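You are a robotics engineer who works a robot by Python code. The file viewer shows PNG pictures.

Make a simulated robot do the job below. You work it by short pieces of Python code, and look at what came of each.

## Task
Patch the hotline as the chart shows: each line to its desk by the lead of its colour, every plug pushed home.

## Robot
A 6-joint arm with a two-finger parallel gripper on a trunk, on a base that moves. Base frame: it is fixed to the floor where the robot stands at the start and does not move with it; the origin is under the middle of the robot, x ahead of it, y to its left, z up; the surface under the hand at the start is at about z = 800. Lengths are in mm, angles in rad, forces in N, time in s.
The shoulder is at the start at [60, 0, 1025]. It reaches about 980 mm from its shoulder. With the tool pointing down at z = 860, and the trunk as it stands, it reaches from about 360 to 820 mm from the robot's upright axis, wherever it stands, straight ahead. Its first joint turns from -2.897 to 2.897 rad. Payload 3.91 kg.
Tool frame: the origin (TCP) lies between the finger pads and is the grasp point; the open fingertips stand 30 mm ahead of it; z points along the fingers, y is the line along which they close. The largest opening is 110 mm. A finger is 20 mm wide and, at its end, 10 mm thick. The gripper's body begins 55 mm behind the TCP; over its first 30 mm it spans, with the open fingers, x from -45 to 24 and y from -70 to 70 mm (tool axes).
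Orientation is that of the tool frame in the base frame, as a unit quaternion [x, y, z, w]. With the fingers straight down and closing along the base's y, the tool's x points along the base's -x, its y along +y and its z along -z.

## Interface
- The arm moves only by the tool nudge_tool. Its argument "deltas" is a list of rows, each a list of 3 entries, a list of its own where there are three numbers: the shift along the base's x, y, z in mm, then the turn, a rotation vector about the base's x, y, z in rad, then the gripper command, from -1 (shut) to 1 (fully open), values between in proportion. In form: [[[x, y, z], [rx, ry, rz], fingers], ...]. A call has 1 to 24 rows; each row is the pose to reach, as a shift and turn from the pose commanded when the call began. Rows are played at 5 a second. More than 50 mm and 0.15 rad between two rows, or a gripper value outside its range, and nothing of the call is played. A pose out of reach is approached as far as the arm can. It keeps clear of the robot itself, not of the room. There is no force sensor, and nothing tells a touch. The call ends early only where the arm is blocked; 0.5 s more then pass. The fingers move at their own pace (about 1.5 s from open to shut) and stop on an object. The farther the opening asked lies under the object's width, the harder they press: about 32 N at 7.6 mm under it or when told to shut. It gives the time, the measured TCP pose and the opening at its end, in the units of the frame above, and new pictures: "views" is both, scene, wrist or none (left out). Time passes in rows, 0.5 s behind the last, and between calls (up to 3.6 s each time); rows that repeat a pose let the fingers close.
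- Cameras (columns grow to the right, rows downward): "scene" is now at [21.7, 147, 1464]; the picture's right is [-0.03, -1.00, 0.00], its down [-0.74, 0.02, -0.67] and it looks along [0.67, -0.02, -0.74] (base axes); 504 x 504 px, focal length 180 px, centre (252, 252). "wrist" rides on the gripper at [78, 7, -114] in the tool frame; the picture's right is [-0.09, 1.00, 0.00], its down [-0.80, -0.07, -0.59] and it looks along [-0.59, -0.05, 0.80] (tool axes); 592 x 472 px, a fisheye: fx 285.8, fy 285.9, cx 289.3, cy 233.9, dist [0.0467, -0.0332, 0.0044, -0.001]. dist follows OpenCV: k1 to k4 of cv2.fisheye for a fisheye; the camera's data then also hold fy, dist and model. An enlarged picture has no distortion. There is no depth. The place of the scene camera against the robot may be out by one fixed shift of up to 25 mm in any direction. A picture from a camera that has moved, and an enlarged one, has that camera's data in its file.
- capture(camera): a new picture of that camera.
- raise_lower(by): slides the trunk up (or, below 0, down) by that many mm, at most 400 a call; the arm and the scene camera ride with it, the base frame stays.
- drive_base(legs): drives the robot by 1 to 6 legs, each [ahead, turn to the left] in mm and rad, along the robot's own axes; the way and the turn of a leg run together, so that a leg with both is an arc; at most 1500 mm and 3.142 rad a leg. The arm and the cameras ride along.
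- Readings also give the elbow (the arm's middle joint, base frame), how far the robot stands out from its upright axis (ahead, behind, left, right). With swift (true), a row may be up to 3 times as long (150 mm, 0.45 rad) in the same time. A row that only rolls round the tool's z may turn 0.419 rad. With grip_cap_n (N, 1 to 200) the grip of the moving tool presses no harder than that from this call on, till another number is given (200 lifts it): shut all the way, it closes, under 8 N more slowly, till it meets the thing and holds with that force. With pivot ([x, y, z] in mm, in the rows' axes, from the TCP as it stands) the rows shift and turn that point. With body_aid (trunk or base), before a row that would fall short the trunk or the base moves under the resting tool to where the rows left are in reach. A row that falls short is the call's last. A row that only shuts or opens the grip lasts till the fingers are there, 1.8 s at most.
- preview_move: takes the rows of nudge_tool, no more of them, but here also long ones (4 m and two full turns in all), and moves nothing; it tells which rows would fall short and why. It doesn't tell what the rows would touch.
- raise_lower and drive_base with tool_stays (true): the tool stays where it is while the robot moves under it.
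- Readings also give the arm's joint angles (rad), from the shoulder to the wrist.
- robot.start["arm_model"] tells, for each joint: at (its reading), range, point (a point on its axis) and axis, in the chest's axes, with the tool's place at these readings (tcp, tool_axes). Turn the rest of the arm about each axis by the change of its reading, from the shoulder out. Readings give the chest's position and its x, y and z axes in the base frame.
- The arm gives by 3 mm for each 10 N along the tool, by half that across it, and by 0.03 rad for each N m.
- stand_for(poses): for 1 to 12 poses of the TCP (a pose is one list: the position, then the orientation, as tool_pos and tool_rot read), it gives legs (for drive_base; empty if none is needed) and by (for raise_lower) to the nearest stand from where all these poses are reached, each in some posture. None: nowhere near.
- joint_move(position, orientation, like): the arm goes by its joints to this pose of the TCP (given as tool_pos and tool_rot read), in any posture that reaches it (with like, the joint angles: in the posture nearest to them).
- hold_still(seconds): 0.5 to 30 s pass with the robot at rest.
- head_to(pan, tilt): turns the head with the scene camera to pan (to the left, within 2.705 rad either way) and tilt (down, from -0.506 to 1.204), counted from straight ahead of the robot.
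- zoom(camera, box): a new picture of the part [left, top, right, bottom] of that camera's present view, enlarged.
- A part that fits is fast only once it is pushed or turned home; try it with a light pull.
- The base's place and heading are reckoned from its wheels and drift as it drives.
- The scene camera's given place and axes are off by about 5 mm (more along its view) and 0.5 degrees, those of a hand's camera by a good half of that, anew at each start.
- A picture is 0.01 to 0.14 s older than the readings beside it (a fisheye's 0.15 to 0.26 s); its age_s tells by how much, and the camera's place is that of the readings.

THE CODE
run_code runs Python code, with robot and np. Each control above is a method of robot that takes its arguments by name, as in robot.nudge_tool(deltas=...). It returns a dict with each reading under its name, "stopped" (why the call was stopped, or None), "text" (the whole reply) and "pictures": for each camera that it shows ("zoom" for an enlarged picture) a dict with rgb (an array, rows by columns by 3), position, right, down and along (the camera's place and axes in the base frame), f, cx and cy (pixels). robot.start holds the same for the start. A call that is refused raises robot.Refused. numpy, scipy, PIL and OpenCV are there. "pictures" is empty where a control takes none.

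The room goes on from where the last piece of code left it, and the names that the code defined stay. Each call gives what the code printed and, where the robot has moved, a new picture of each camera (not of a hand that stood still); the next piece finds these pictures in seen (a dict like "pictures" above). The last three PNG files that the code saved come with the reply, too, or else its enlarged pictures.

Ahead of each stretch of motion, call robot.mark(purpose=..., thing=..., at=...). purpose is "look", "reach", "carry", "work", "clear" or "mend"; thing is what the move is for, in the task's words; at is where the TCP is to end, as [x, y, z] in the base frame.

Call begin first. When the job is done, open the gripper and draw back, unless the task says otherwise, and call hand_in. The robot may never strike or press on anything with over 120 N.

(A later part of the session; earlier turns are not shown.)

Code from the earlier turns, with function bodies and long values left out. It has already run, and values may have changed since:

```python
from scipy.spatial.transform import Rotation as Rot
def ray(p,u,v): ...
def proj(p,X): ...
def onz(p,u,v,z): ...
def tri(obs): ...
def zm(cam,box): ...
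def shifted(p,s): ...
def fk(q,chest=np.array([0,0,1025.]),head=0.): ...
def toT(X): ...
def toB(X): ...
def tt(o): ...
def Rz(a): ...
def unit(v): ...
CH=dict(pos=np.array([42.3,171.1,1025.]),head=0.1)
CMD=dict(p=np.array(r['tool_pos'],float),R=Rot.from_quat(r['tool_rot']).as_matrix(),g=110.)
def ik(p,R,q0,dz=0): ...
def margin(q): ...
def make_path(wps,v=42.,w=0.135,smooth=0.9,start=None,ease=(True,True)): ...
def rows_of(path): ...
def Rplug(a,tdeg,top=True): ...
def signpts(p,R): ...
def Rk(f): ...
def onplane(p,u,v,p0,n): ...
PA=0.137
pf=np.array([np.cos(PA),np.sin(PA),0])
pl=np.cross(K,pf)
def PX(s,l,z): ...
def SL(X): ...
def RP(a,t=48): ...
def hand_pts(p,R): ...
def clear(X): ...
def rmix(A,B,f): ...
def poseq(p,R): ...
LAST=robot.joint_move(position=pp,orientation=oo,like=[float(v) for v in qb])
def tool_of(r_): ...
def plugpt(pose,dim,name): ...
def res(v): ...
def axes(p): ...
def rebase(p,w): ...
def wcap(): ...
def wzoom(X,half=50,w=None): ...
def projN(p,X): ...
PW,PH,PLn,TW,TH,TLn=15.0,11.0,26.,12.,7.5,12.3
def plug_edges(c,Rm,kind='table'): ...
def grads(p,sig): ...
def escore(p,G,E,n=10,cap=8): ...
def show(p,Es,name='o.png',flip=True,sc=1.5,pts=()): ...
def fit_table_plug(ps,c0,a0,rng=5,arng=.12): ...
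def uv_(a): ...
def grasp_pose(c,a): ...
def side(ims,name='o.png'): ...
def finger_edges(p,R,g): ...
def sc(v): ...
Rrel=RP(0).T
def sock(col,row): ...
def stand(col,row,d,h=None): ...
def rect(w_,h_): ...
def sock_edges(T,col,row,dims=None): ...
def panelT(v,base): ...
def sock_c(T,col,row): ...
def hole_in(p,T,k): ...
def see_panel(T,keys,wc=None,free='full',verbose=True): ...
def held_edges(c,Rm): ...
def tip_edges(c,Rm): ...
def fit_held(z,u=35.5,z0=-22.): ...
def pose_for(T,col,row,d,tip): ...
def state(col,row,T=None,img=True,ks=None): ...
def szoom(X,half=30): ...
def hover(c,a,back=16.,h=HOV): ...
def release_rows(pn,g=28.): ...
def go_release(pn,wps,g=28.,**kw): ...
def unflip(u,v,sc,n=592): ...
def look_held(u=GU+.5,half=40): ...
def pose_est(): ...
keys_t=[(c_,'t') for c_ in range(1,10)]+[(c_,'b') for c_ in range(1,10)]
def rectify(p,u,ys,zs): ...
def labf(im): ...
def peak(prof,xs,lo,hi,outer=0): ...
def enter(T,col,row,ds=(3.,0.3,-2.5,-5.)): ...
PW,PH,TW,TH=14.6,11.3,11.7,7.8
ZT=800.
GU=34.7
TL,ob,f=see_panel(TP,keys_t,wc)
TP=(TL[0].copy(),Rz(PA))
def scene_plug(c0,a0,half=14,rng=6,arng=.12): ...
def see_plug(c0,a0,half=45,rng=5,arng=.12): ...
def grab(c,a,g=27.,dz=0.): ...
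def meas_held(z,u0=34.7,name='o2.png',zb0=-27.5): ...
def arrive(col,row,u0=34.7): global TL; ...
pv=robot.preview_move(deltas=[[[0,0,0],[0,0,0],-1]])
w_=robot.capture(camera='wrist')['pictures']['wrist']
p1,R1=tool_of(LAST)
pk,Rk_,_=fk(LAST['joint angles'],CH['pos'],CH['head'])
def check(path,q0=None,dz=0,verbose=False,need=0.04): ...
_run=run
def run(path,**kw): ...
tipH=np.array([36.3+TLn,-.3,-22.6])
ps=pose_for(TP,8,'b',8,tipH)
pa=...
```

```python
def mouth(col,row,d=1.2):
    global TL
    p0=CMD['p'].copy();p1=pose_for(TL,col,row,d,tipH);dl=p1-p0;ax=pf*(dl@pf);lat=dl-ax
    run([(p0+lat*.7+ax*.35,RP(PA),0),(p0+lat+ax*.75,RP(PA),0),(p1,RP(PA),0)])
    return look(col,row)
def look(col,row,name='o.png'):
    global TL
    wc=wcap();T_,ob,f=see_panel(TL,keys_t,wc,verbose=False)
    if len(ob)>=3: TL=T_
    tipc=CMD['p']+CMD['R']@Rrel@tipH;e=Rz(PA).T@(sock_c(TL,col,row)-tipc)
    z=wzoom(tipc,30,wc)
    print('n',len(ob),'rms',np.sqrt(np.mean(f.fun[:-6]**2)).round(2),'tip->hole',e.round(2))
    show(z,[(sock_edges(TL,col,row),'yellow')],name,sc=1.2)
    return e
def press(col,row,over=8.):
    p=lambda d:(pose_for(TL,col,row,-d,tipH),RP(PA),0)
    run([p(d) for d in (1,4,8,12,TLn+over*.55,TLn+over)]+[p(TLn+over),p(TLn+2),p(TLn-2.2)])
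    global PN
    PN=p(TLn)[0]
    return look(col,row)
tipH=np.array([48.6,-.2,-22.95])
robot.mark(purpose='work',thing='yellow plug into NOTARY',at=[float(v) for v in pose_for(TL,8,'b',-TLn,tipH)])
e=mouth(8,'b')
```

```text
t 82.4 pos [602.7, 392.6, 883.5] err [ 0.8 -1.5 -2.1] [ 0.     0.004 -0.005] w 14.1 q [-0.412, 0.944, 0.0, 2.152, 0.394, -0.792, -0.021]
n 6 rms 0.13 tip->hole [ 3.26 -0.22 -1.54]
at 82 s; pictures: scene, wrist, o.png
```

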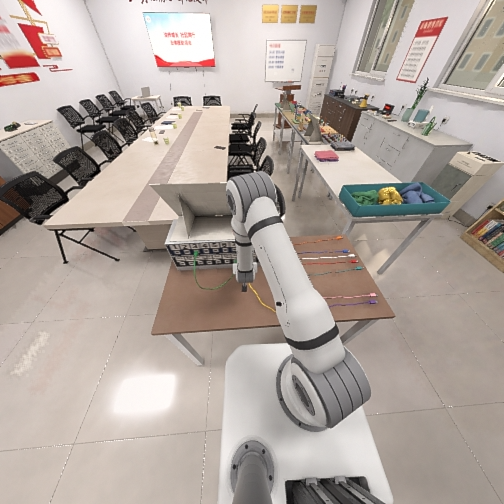

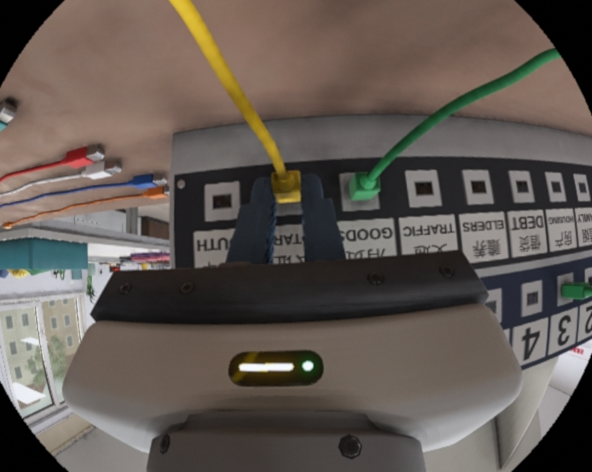

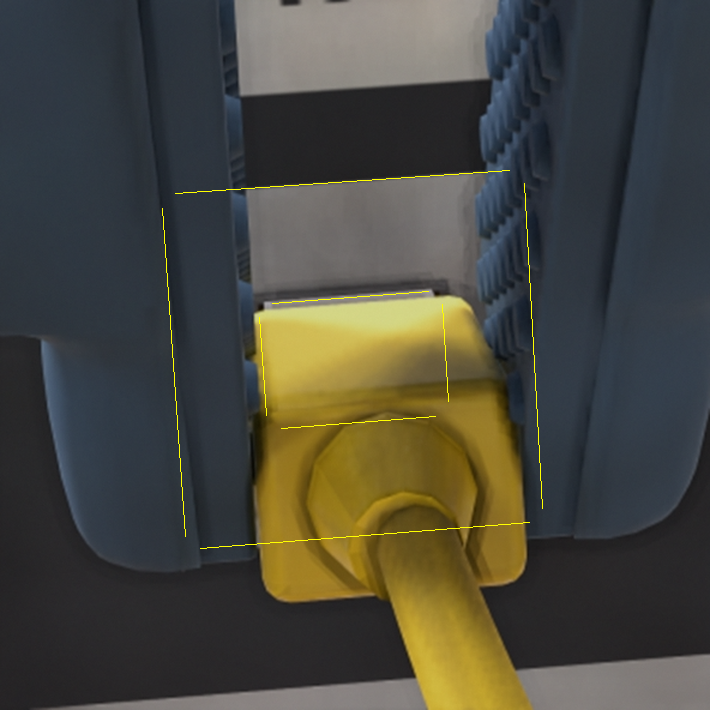

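```python
e=look(8,'b',None);pose_est()
LAST=robot.hold_still(seconds=0.5);print(LAST['t'],LAST['tool_pos'],LAST['joint angles'])
e=look(8,'b');pose_est()
```

```text
n 6 rms 0.13 tip->hole [ 3.22 -0.21 -1.52]
err tool [ 0.8 -1.5 -2.1] cam [ 0.6 -2.4 -0.8] fk [ 0.5 -0.1 -1.9]
82.9 [602.5, 392.7, 883.3] [-0.412, 0.944, 0.0, 2.154, 0.394, -0.792, -0.021]
n 6 rms 0.13 tip->hole [ 2.47  0.3  -1.52]
err tool [ 0.6 -1.4 -2.3] cam [ 0.4 -2.4 -0.9] fk [-0.4 -0.6 -2.3]
at 83 s; pictures: scene, wrist, o.png
```

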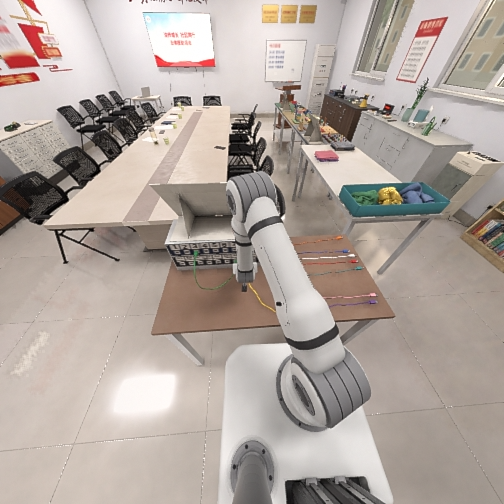

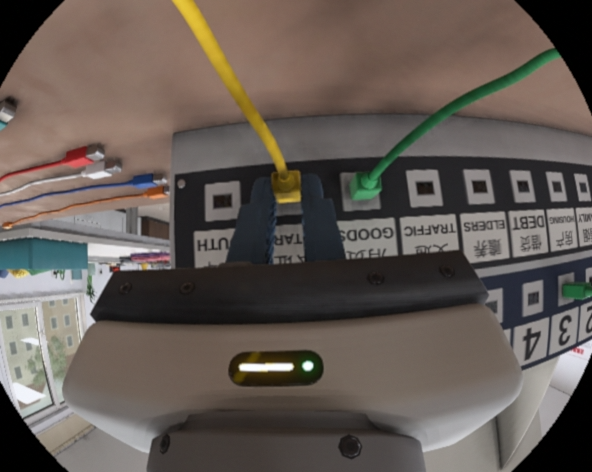

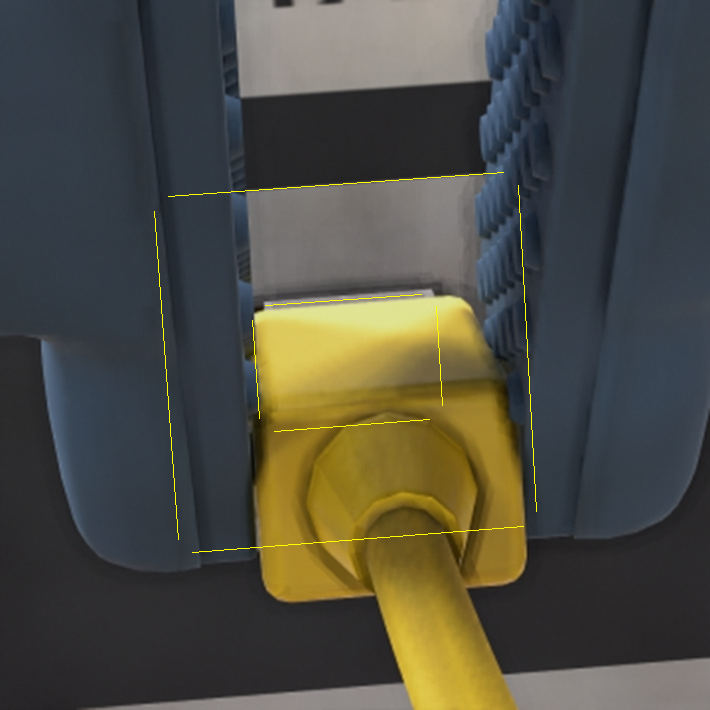

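```python
def enter(col,row,depth=4.):
    p0=CMD['p'].copy();d0=(pose_for(TL,col,row,0,tipH)-p0)@pf
    ds=[d for d in (d0-.5 if d0<4 else d0*.7,d0*.35,0.2,-1.8,-depth)]
    run([(pose_for(TL,col,row,d,tipH),RP(PA),0) for d in ds])
    return look(col,row)
e=enter(8,'b')
```

```text
t 84.2 pos [607.9, 395.9, 882.1] err [-0.3  0.6 -1.9] [-0.001  0.011 -0.004] w 14.1 q [-0.407, 0.948, 0.0, 2.131, 0.398, -0.77, -0.033]
n 6 rms 0.12 tip->hole [-2.8  -0.09  0.2 ]
at 84 s; pictures: scene, wrist, o.png
```

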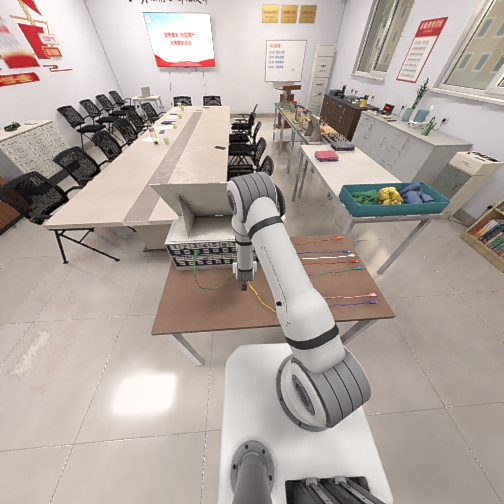

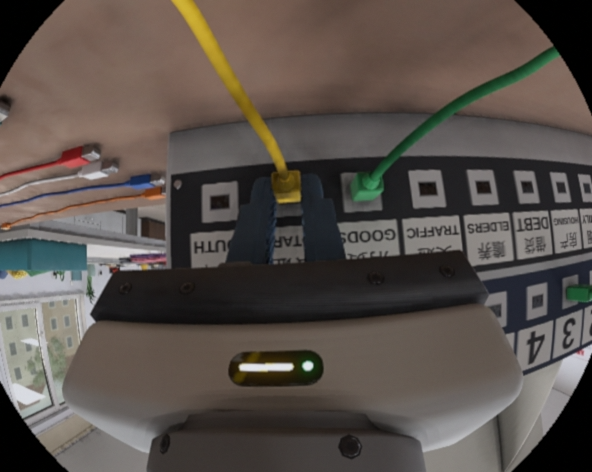

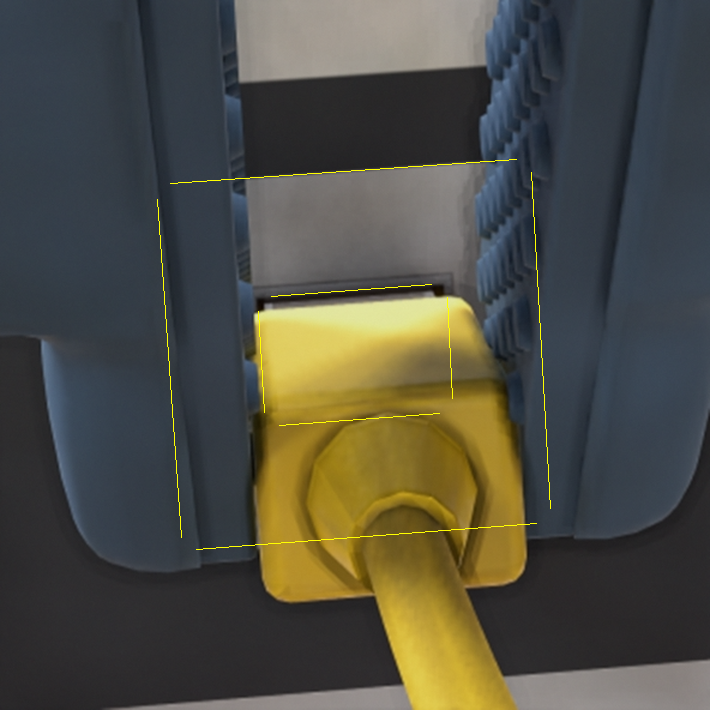

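```python
def press(col,row,over=7.5):
    global PN
    p=lambda d:(pose_for(TL,col,row,-d,tipH),RP(PA),0)
    d0=(CMD['p']-p(0)[0])@pf
    run([p(d) for d in (2,6.5,10.5,14.5,TLn+over*.75,TLn+over) if d>d0+1]+[p(TLn+over),p(TLn+2),p(TLn-2.4)])
    e=look(col,row);PN=CMD['p']+pf*2.2
    return e
e=press(8,'b',7.)
```

```text
t 86.1 pos [617.7, 395.2, 881.4] err [ 2.4 -1.  -2.8] [-0.002  0.006 -0.002] w 14.1 q [-0.398, 0.953, 0.0, 2.108, 0.396, -0.757, -0.042]
n 7 rms 0.14 tip->hole [-13.91   0.17   0.28]
at 86 s; pictures: scene, wrist, o.png
```

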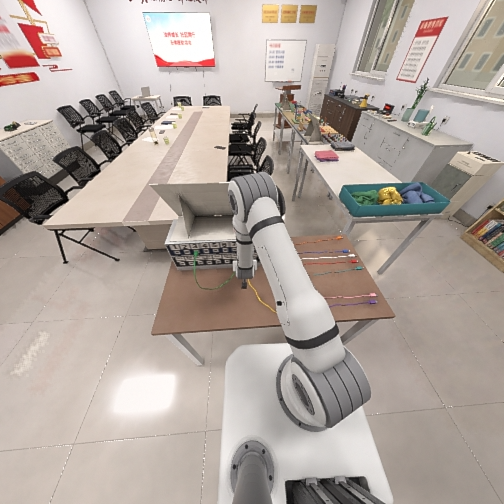

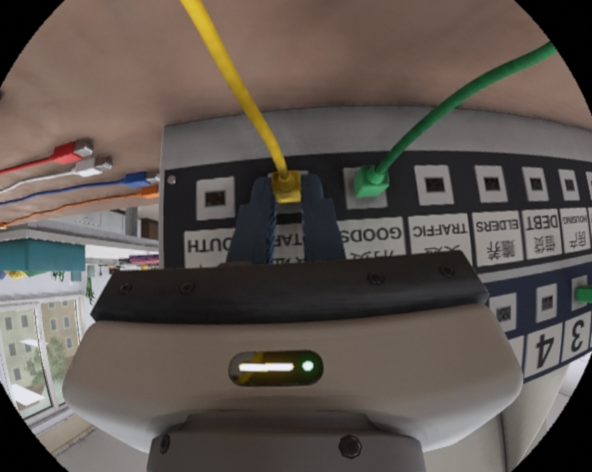

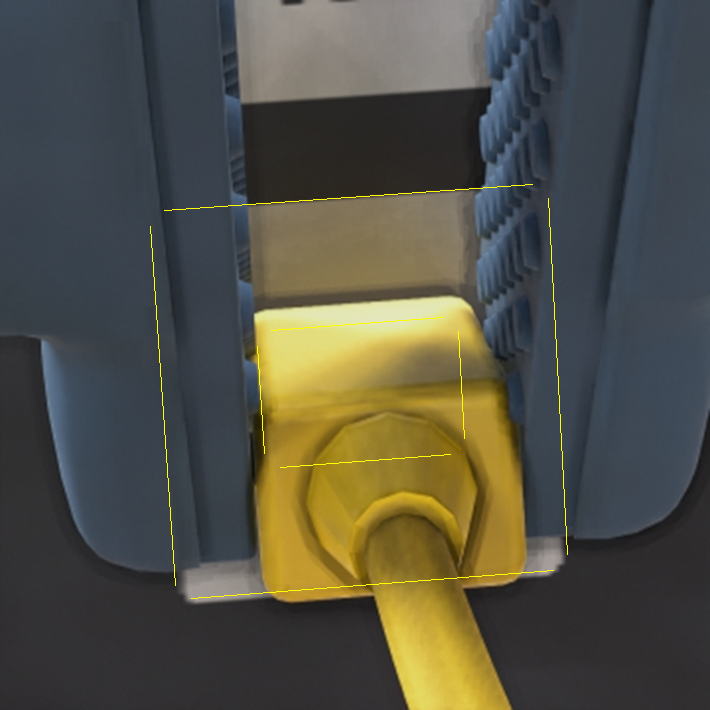

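```python
TP=(TL[0]+pf*2.6,Rz(PA));print(TP[0])
s=szoom(PX(260,-420,800),50)
```

```text
[632.609 541.444 862.35 ]
at 86 s; pictures: 553_zoom.png
```

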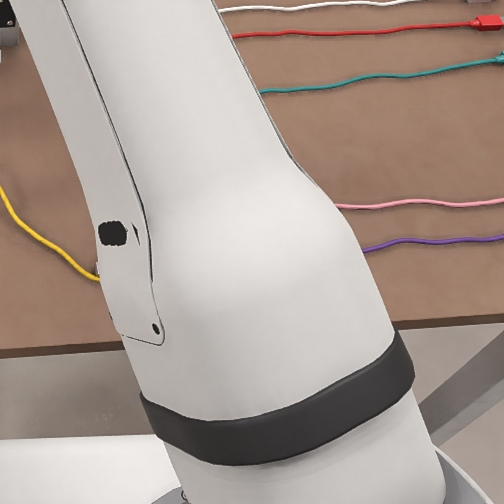

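```python
cE=PX(292,-450,ZT+PH/2);aa=PA-np.pi/2-.1
ph,Rh=hover(cE,aa,back=20,h=60)
pa=go_release(PN,[(PX(170,-260,915),RP(PA-.85),28),(ph+[18,12,8],RP(aa+.15),28),(ph,Rh,28,.6)])
check(pa)
robot.mark(purpose='reach',thing='free end of the yellow lead',at=[float(v) for v in grasp_pose(cE,aa)[0]])
run(pa);pose_est()
```

```text
rows 19 min margin 0.14 (row 15) maxstep 0.13 err 0.0000 min|q6| 0.76 end [-0.16  0.93  0.    2.42  1.61 -0.81  0.27]
t 90.3 pos [403.9, 103.3, 886.5] err [ 1.3 -1.5 -1.1] [ 0.003 -0.002 -0.002] w 27.9 q [-0.161, 0.932, 0.0, 2.416, 1.604, -0.808, 0.283]
err tool [ 1.3 -1.5 -1.1] cam [ 0.5 -4.2 -0.9] fk [ 0.1 -0.7 -1.8]
at 90 s; pictures: scene, wrist
```

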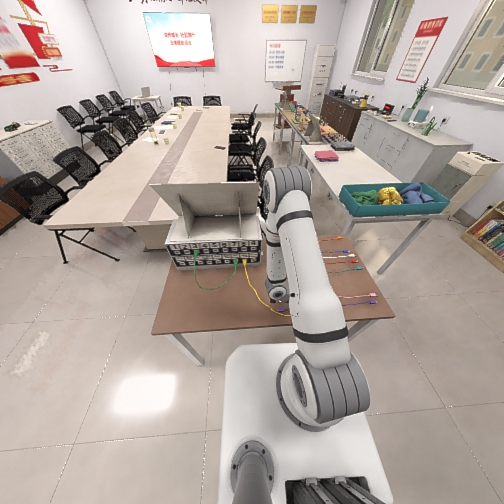

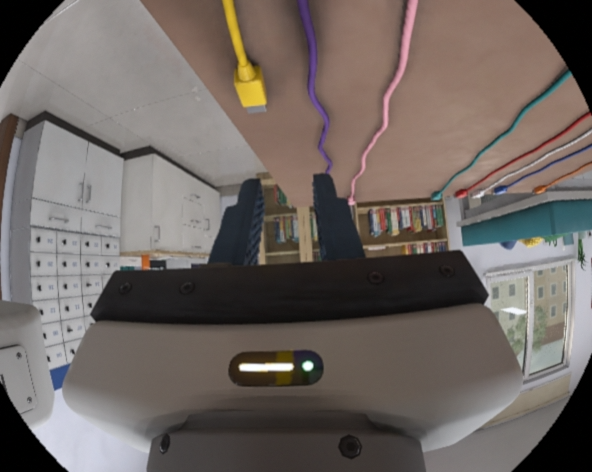

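```python
off=np.array([.4,-.6,-1.4]);CMD['p']=CMD['p']+off;TP=(TP[0]+off,TP[1])
def find_plug(u,v,a0,arng=.18,half=50):
    wc=wcap();c0=onz(wc[1],u,v,ZT+PH);c0[2]=ZT+PH/2
    return see_plug(c0,a0,half,4,arng)
c,a,z,im=find_plug(254,106,aa+.03)
```

```text
plug [387.1  86.5 805.6] -1.551 score 2.85 SL [ 304. -412.  806.] vs guess [-0.2  0.6  0. ]
at 90 s; pictures: o.png
```

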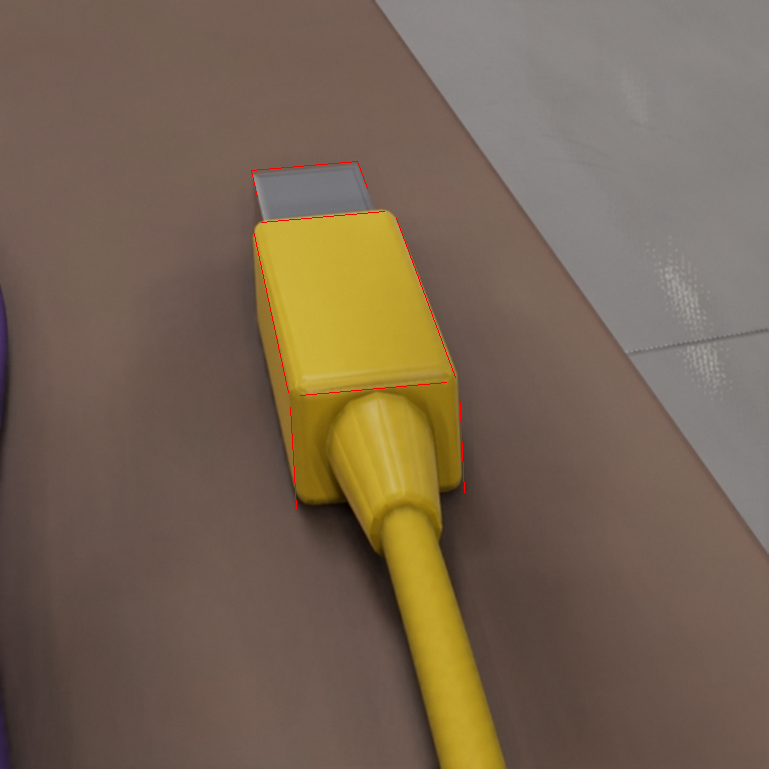

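```python
c=c+1.5*uv_(a);pg,R_=grasp_pose(c,a)
tipH=np.array([GU+TLn,-.2,-22.3]);ps=pose_for(TP,7,'t',7,tipH)
pa=make_path([(pg+[8,2,42],R_,0,.6),(PX(205,-300,965),RP(PA-1.05),0),(PX(125,-150,990),RP(PA-.3),0),(ps-pf*30-pl*5+[0,0,2],RP(PA),0),(ps,RP(PA),0,.45)],start=(pg,R_,0))
check([(pg,R_,0)]+pa)
robot.mark(purpose='reach',thing='free end of the yellow lead',at=[float(v) for v in pg])
grab(c,a)
robot.mark(purpose='carry',thing='yellow lead',at=[float(v) for v in ps])
run(pa);z=arrive(7,'t')
```

```text
rows 19 min margin 0.10 (row 7) maxstep 0.18 err 0.0000 min|q6| 0.63 end [-0.52  0.72  0.    2.18  0.62 -0.63 -0.19]
t 92.6 pos [387.3, 120.1, 827.9] err [0.8 0.4 0.3] [ 0.002 -0.001 -0.002] w 13.9 q [-0.225, 1.112, 0.0, 2.344, 1.578, -0.785, 0.433]
t 96.6 pos [593.3, 440.5, 972.9] err [ 0.9  0.3 -0.3] [-0.002  0.002 -0.004] w 13.9 q [-0.522, 0.723, 0.0, 2.176, 0.641, -0.63, -0.199]
n 13 rms 0.17 hole in hand [ 54.19  -0.57 -24.26] rot [0.007 0.002 0.002]
held: edges 7.48 -7.52 width 15.00 -> u 34.2; bottom -28.12
at 97 s; pictures: scene, wrist, o.png
```

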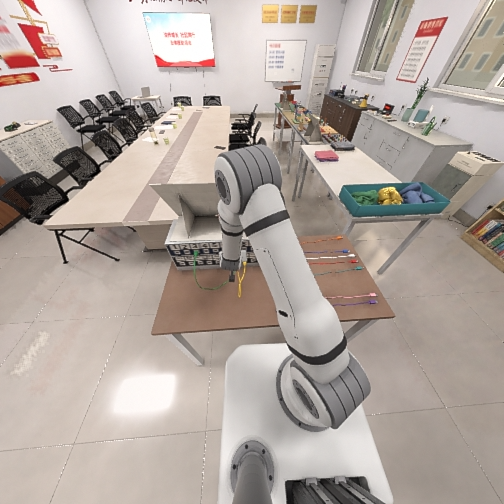

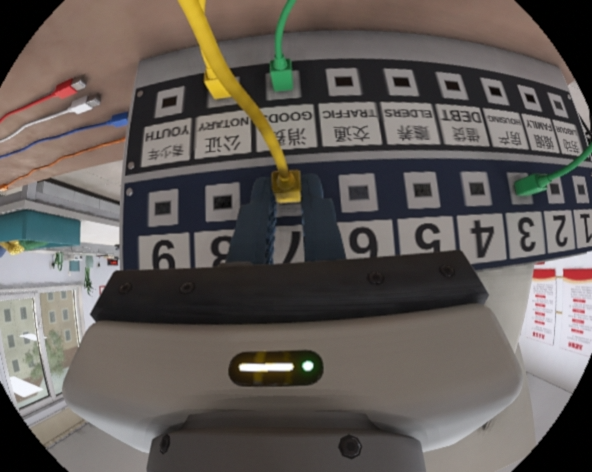

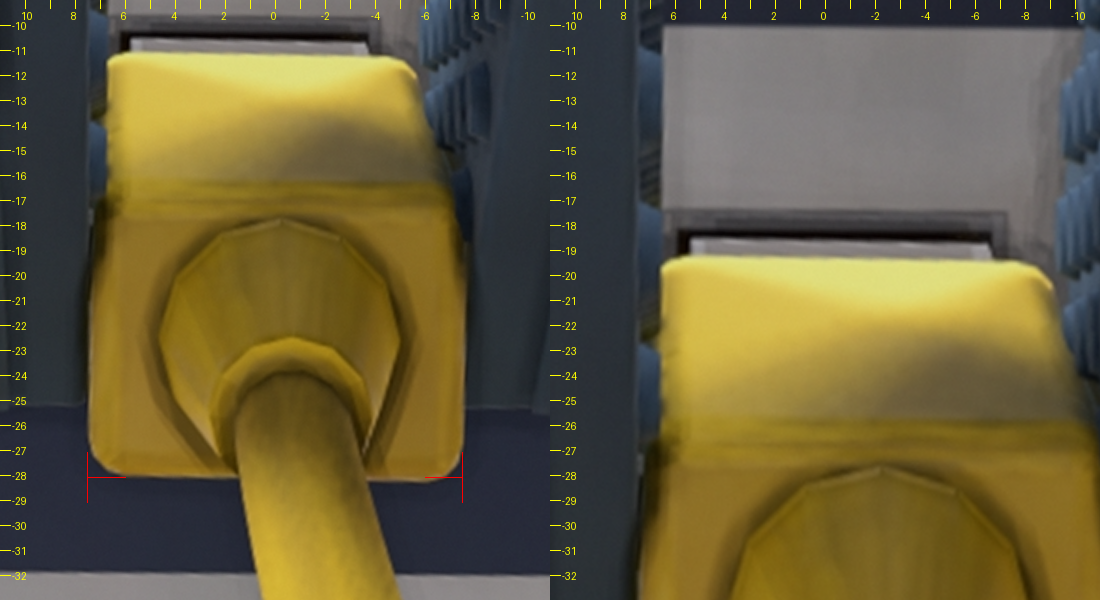

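```python
def plug_in(col,row,what,over=7.):
    robot.mark(purpose='work',thing=what,at=[float(v) for v in pose_for(TL,col,row,-TLn,tipH)])
    e=enter(col,row,4.5)
    if e[0]<-2.6 and abs(e[1])<.9 and abs(e[2])<1.0:
        return press(col,row,over)
    print('NOT ENTERED?');return e
tipH=np.array([46.,-.65,-22.3])
e=plug_in(7,'t','yellow plug into line 7')
```

```text
t 97.8 pos [604.0, 441.3, 971.3] err [-0.9 -0.7  0. ] [-0.003  0.002 -0.007] w 13.9 q [-0.51, 0.737, 0.0, 2.147, 0.639, -0.614, -0.209]
n 13 rms 0.15 tip->hole [-1.59  0.18  0.12]
NOT ENTERED?
at 98 s; pictures: scene, wrist, o.png
```

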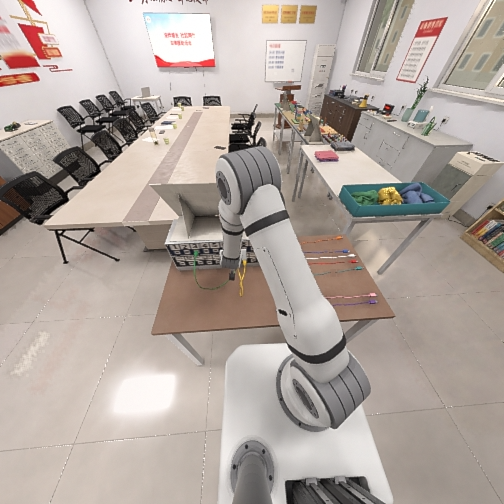

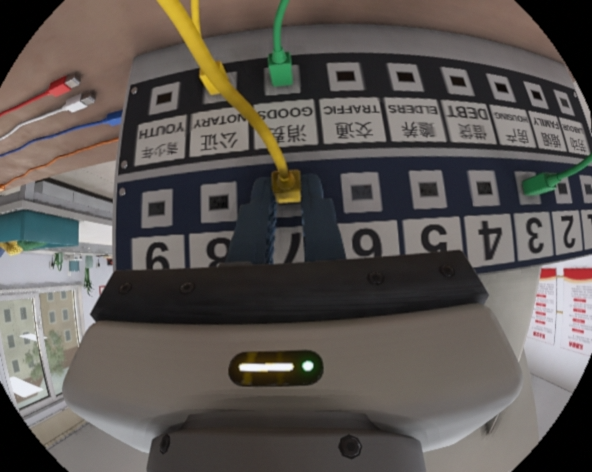

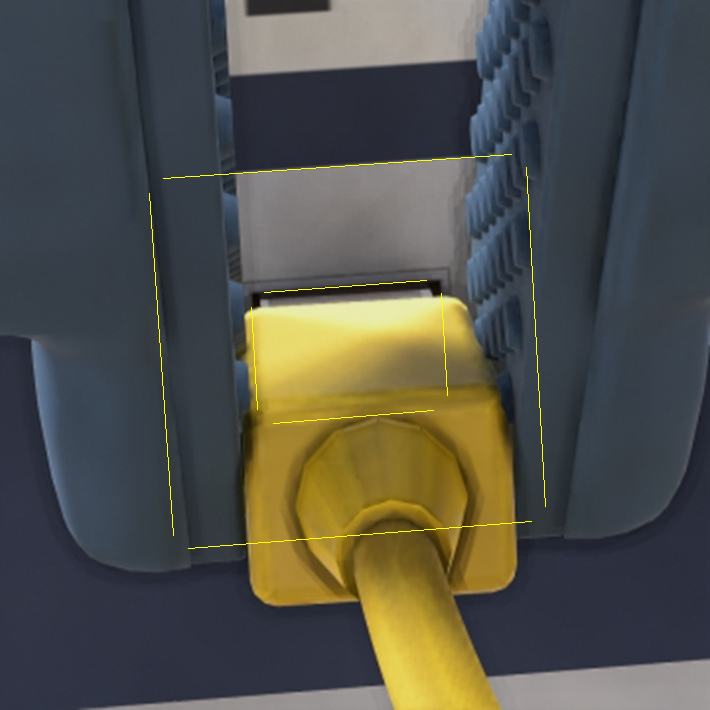

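```python
e=look(7,'t',None)
e=press(7,'t',6.)
```

```text
n 13 rms 0.16 tip->hole [-1.59  0.17  0.13]
t 99.7 pos [612.1, 443.5, 972.7] err [-1.1  0.2  1.3] [-0.007  0.006 -0.004] w 13.8 q [-0.499, 0.742, 0.0, 2.121, 0.641, -0.593, -0.23]
n 12 rms 0.12 tip->hole [-12.28   0.62  -0.05]
at 100 s; pictures: scene, wrist, o.png
```

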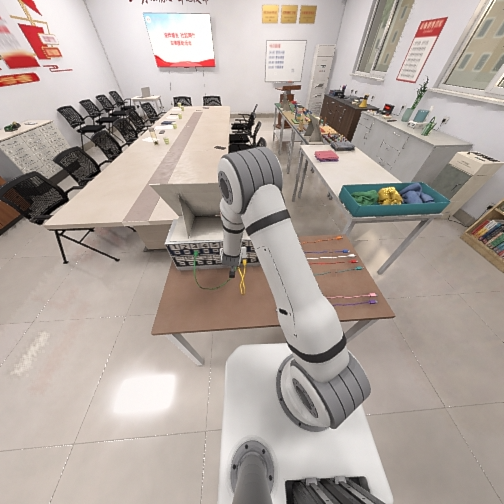

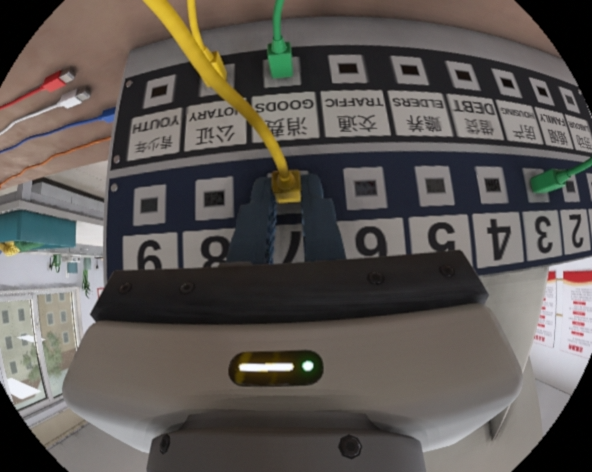

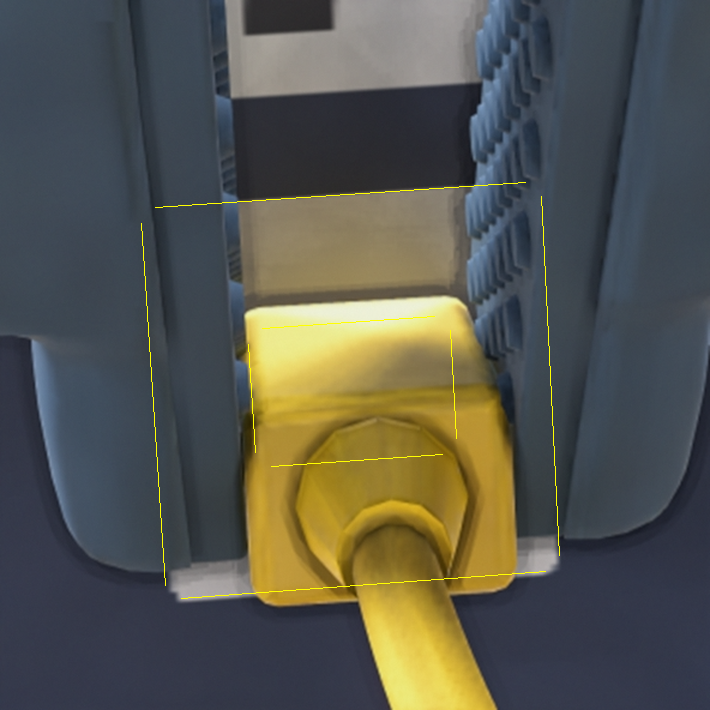

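```python
PN=CMD['p']-pf*0.6
run([(PN-pf*2.2,RP(PA),0)])
e=look(7,'t',None)
def plug_in(col,row,what,over=8.):
    global TL,PN
    robot.mark(purpose='work',thing=what,at=[float(v) for v in pose_for(TL,col,row,-TLn,tipH)])
    ax0=sock_c(TL,col,row)@pf
    e=enter(col,row,4.5)
    if e[0]<-1.0 and abs(e[1])<.8 and abs(e[2])<.8: return press(col,row,over,ax0)
    print('NOT ENTERED?');return e
def enter(col,row,depth=4.):
    p0=CMD['p'].copy();d0=(pose_for(TL,col,row,0,tipH)-p0)@pf
    ds=[d0*.72,d0*.35,0.,-depth*.62,-depth]
    run([(pose_for(TL,col,row,d,tipH),RP(PA),0) for d in ds])
    return look(col,row)
def press(col,row,over,ax0):
    global PN
    sh=pf*(ax0-sock_c(TL,col,row)@pf)
    p=lambda d:(pose_for(TL,col,row,-d,tipH)+sh,RP(PA),0)
    d0=(CMD['p']-p(0)[0])@pf;PN=p(TLn+.3)[0]
    run([p(d) for d in (3,7.5,12,16,TLn+over*.8,TLn+over) if d>d0+1]+[p(TLn+over),p(TLn+2),p(TLn-2.0)])
    e=look(col,row);print('arm pulls by %.1f mm'%(ax0-sock_c(TL,col,row)@pf))
    return e
s=szoom(PX(200,-230,820),45)
```

```text
t 100.0 pos [612.0, 443.4, 972.4] err [1.6 0.5 1. ] [-0.002 -0.001  0.   ] w 13.8 q [-0.499, 0.742, 0.0, 2.126, 0.63, -0.604, -0.22]
n 12 rms 0.13 tip->hole [-12.22   0.6   -0.01]
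at 100 s; pictures: scene, wrist, 661_zoom.png, 662_zoom.png, 664_zoom.png
```

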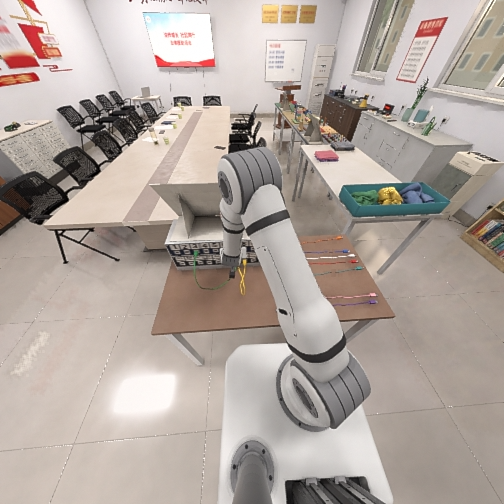

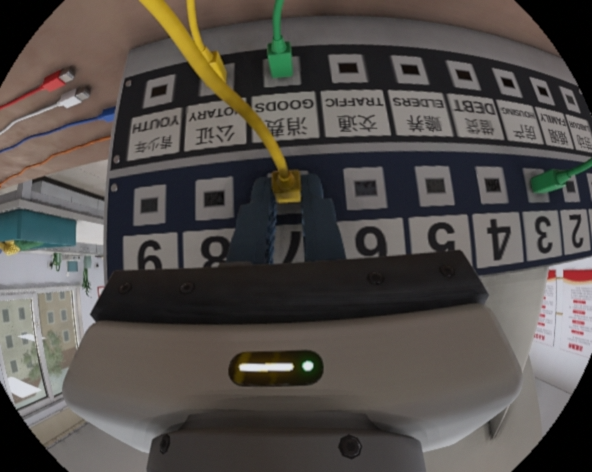

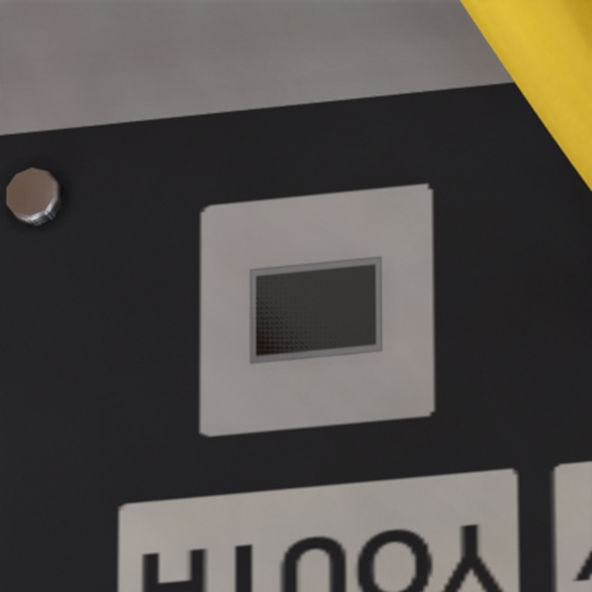

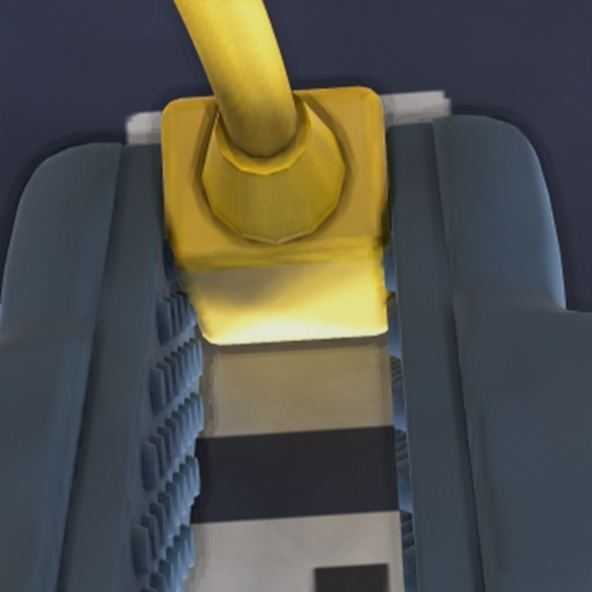

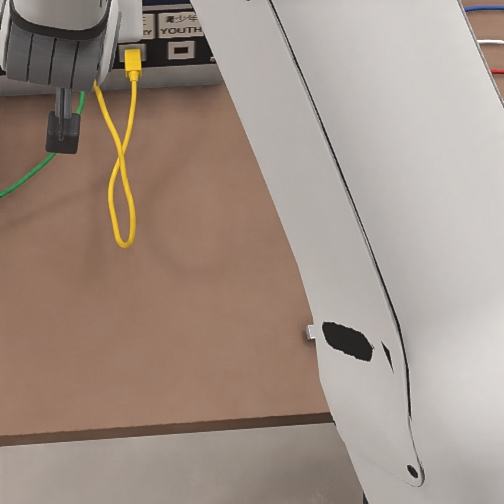

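```python
TP=(TP[0]+[0,0,-.7],Rz(PA))
cU=np.array([405.3,221.5,ZT+PH/2]);aU=1.75
ph,Rh=hover(cU,aU,back=12,h=55)
pa=go_release(PN,[(PX(130,-215,1005),RP(PA+.55),28),(PX(225,-300,935),RP(aU-.35),28),(ph,Rh,28,.7)])
check(pa)
robot.mark(purpose='reach',thing='purple lead',at=[float(v) for v in grasp_pose(cU,aU)[0]])
run(pa);pose_est()
c,a,z,im=see_plug(cU,aU,rng=7)
s=szoom(CMD['p']+CMD['R']@[0,0,-50],22)
def box_edges(p,R,xs,ys,zs):
    E=[((xs[0],y,z),(xs[1],y,z)) for y in ys for z in zs]+[((x,ys[0],z),(x,ys[1],z)) for x in xs for z in zs]+[((x,y,zs[0]),(x,y,zs[1])) for x in xs for y in ys]
    return np.array(E)@R.T+p
side([im,show(s,[(box_edges(CMD['p'],CMD['R'],(-45,-22),(-20,20),(-58,-95)),'red'),(box_edges(CMD['p'],CMD['R'],(-22,22),(-65,65),(-60,-80)),'yellow'),(finger_edges(CMD['p'],CMD['R'],28),'cyan')],None,False,1.7)])
```

```text
rows 19 min margin 0.07 (row 8) maxstep 0.31 err 0.0000 min|q6| 0.60 end [ 0.52  0.94  0.    2.24 -2.15 -0.82 -0.04]
t 104.7 pos [414.9, 175.4, 883.3] err [ 1.3 -0.1  0.7] [ 0.    -0.    -0.001] w 28.0 q [0.522, 0.939, 0.0, 2.236, -2.143, -0.82, -0.037]
err tool [ 1.3 -0.1  0.7] cam [-0.4 -1.1  1. ] fk [ 0.1 -0.   0.2]
plug [406.  218.6 805.6] 1.742 score 2.71 SL [ 268. -283.  806.] vs guess [-3.  -0.1  0. ]
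at 105 s; pictures: scene, wrist, o.png
```

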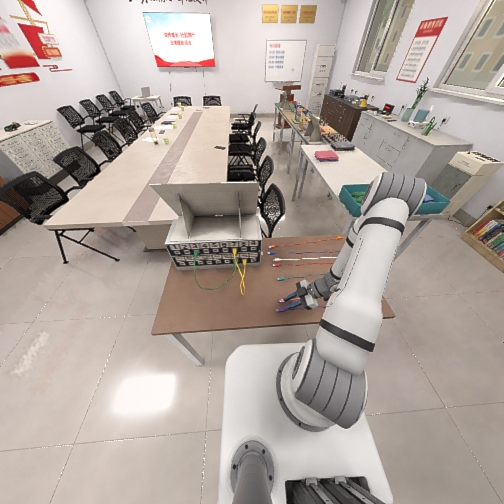

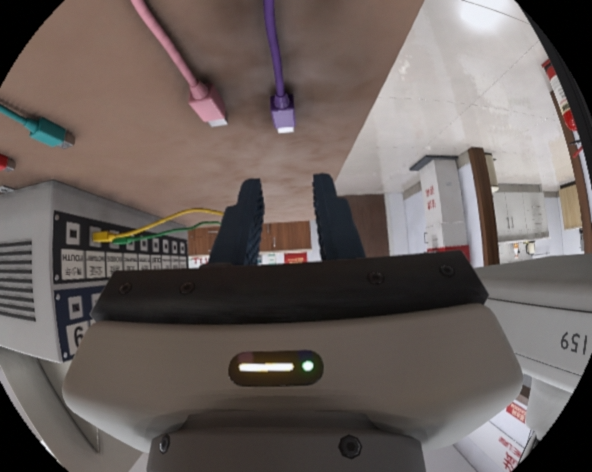

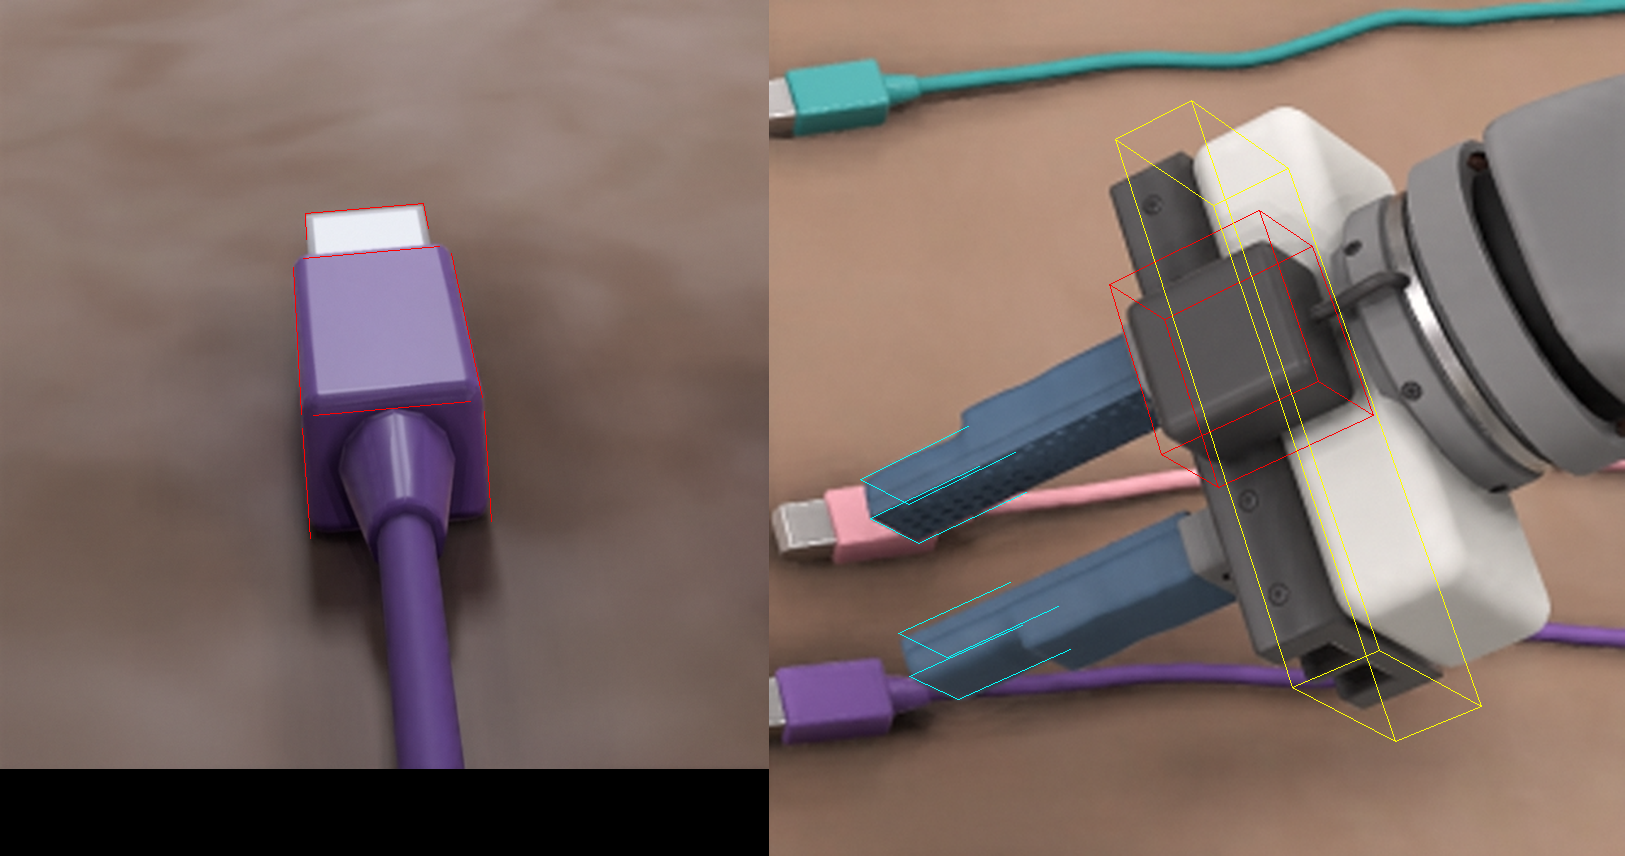

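```python
c=c+1.*uv_(a);pg,R_=grasp_pose(c,a)
tipH=np.array([GU+TLn,-.3,-22.3]);ps=pose_for(TP,5,'b',7,tipH)
pa=make_path([(pg+uv_(a)*30+[0,0,32],R_,0,.6),(PX(282,-150,868),RP(PA+1.6),0),(PX(280,-20,885),RP(PA+1.5),0),(PX(272,95,915),RP(PA+1.2),0),(PX(175,50,960),RP(PA+.45),0),(ps-pf*30+[0,0,40],RP(PA),0),(ps,RP(PA),0,.45)],start=(pg,R_,0))
check([(pg,R_,0)]+pa)
robot.mark(purpose='reach',thing='purple lead',at=[float(v) for v in pg])
grab(c,a)
robot.mark(purpose='carry',thing='purple lead',at=[float(v) for v in ps])
run(pa);z=arrive(5,'b')
```

```text
rows 26 min margin 0.13 (row 8) maxstep 0.19 err 0.0000 min|q6| 0.68 end [-0.7   0.99  0.    1.95  0.81 -0.68 -0.2 ]
t 106.5 pos [412.3, 185.6, 829.7] err [0.6 0.2 2.1] [-0.006  0.001 -0.004] w 13.9 q [0.497, 1.086, 0.0, 2.18, -2.033, -0.77, -0.147]
t 109.5 pos [356.3, 574.6, 914.2] err [-0.3 -2.4  0.3] [-0.002  0.004 -0.003] w 13.9 q [-0.756, 0.843, 0.0, 2.379, -0.445, -0.906, -0.044]
t 112.5 pos [579.5, 533.0, 882.2] err [ 0.  -0.8 -0.3] [0.001 0.006 0.002] w 13.9 q [-0.696, 0.988, 0.0, 1.943, 0.808, -0.674, -0.202]
n 8 rms 0.15 hole in hand [ 54.03  -1.15 -23.68] rot [ 0.002 -0.005 -0.003]
held: edges 7.32 -7.40 width 14.72 -> u 37.0; bottom -28.28
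at 112 s; pictures: scene, wrist, o.png
```

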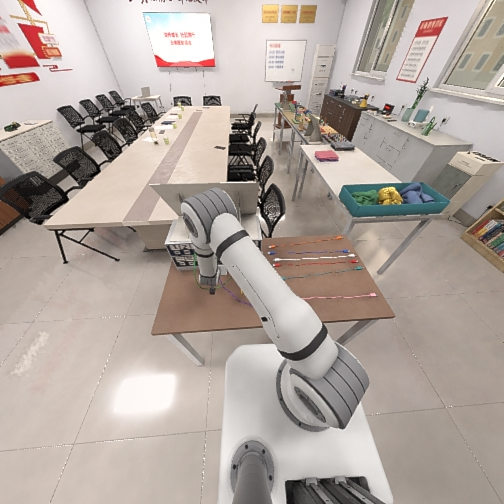

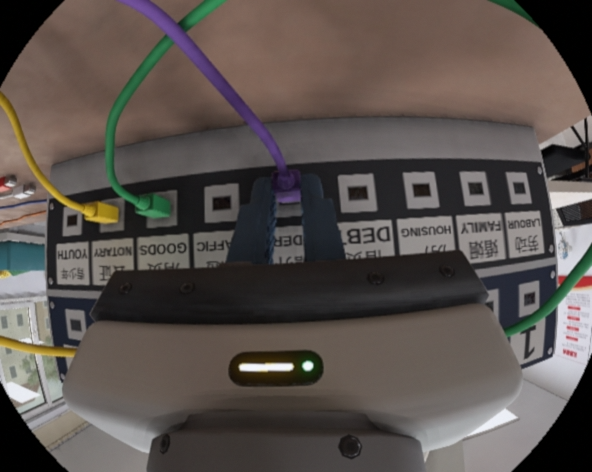

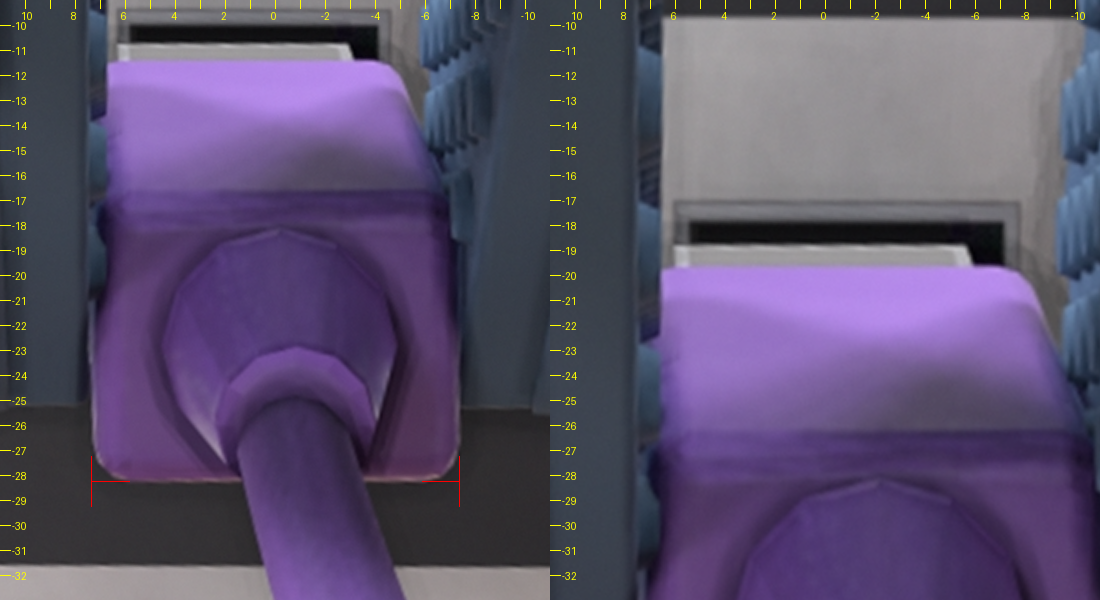

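```python
tipH=np.array([48.2,.05,-22.9])
e=plug_in(5,'b','purple plug into ELDERS')
```

```text
t 113.8 pos [589.3, 534.1, 880.8] err [-0.6  0.1 -1. ] [0.002 0.01  0.005] w 13.9 q [-0.682, 0.993, 0.0, 1.92, 0.806, -0.658, -0.218]
n 8 rms 0.15 tip->hole [-2.42  0.04  0.59]
t 115.6 pos [597.0, 534.5, 882.1] err [ 1.4 -0.3 -0.3] [0.001 0.006 0.002] w 13.8 q [-0.674, 0.998, 0.0, 1.902, 0.81, -0.649, -0.232]
n 8 rms 0.15 tip->hole [-11.07  -0.1    0.32]
arm pulls by 0.8 mm
at 116 s; pictures: scene, wrist, o.png
```

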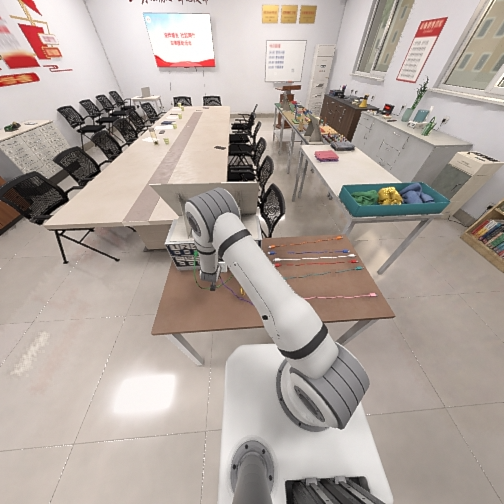

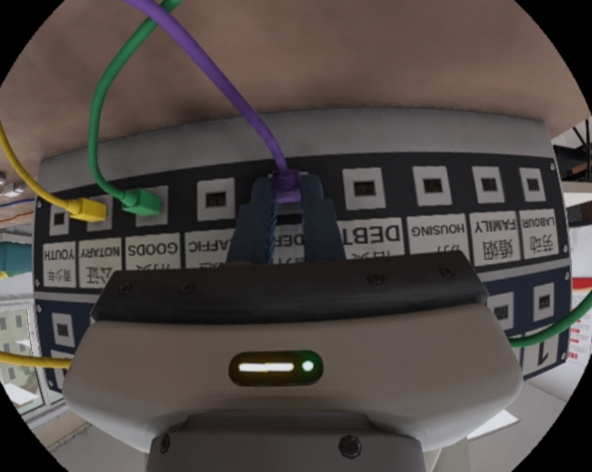

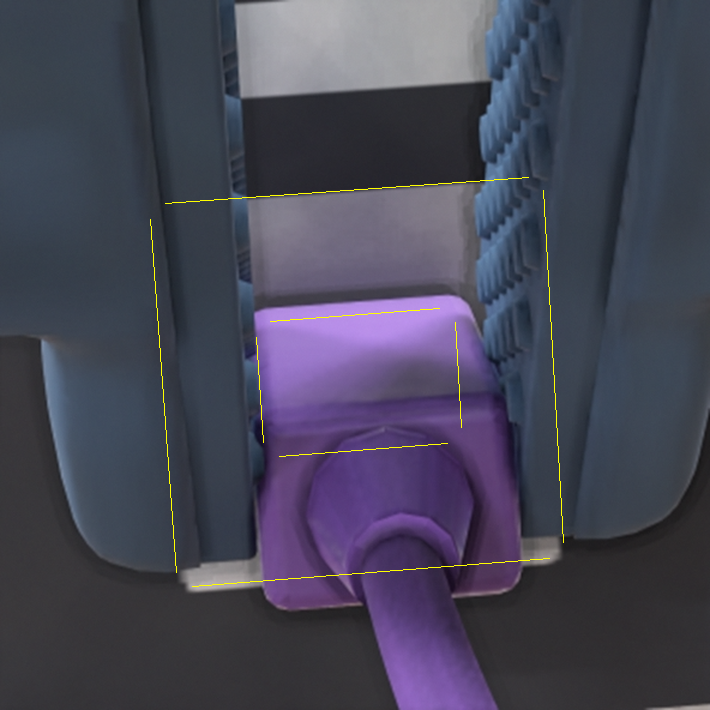

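```python
PN=CMD['p']+pf*.9
run([(CMD['p']-pf*1.5,RP(PA),0)]);e=look(5,'b',None)
s=szoom(PX(230,-220,810),45)
```

```text
t 115.8 pos [597.0, 534.5, 882.0] err [ 2.9 -0.1 -0.4] [0.001 0.006 0.002] w 13.8 q [-0.675, 0.998, 0.0, 1.904, 0.808, -0.653, -0.23]
n 8 rms 0.14 tip->hole [-11.    -0.08   0.41]
at 116 s; pictures: scene, wrist, 759_zoom.png, 760_zoom.png, 762_zoom.png
```

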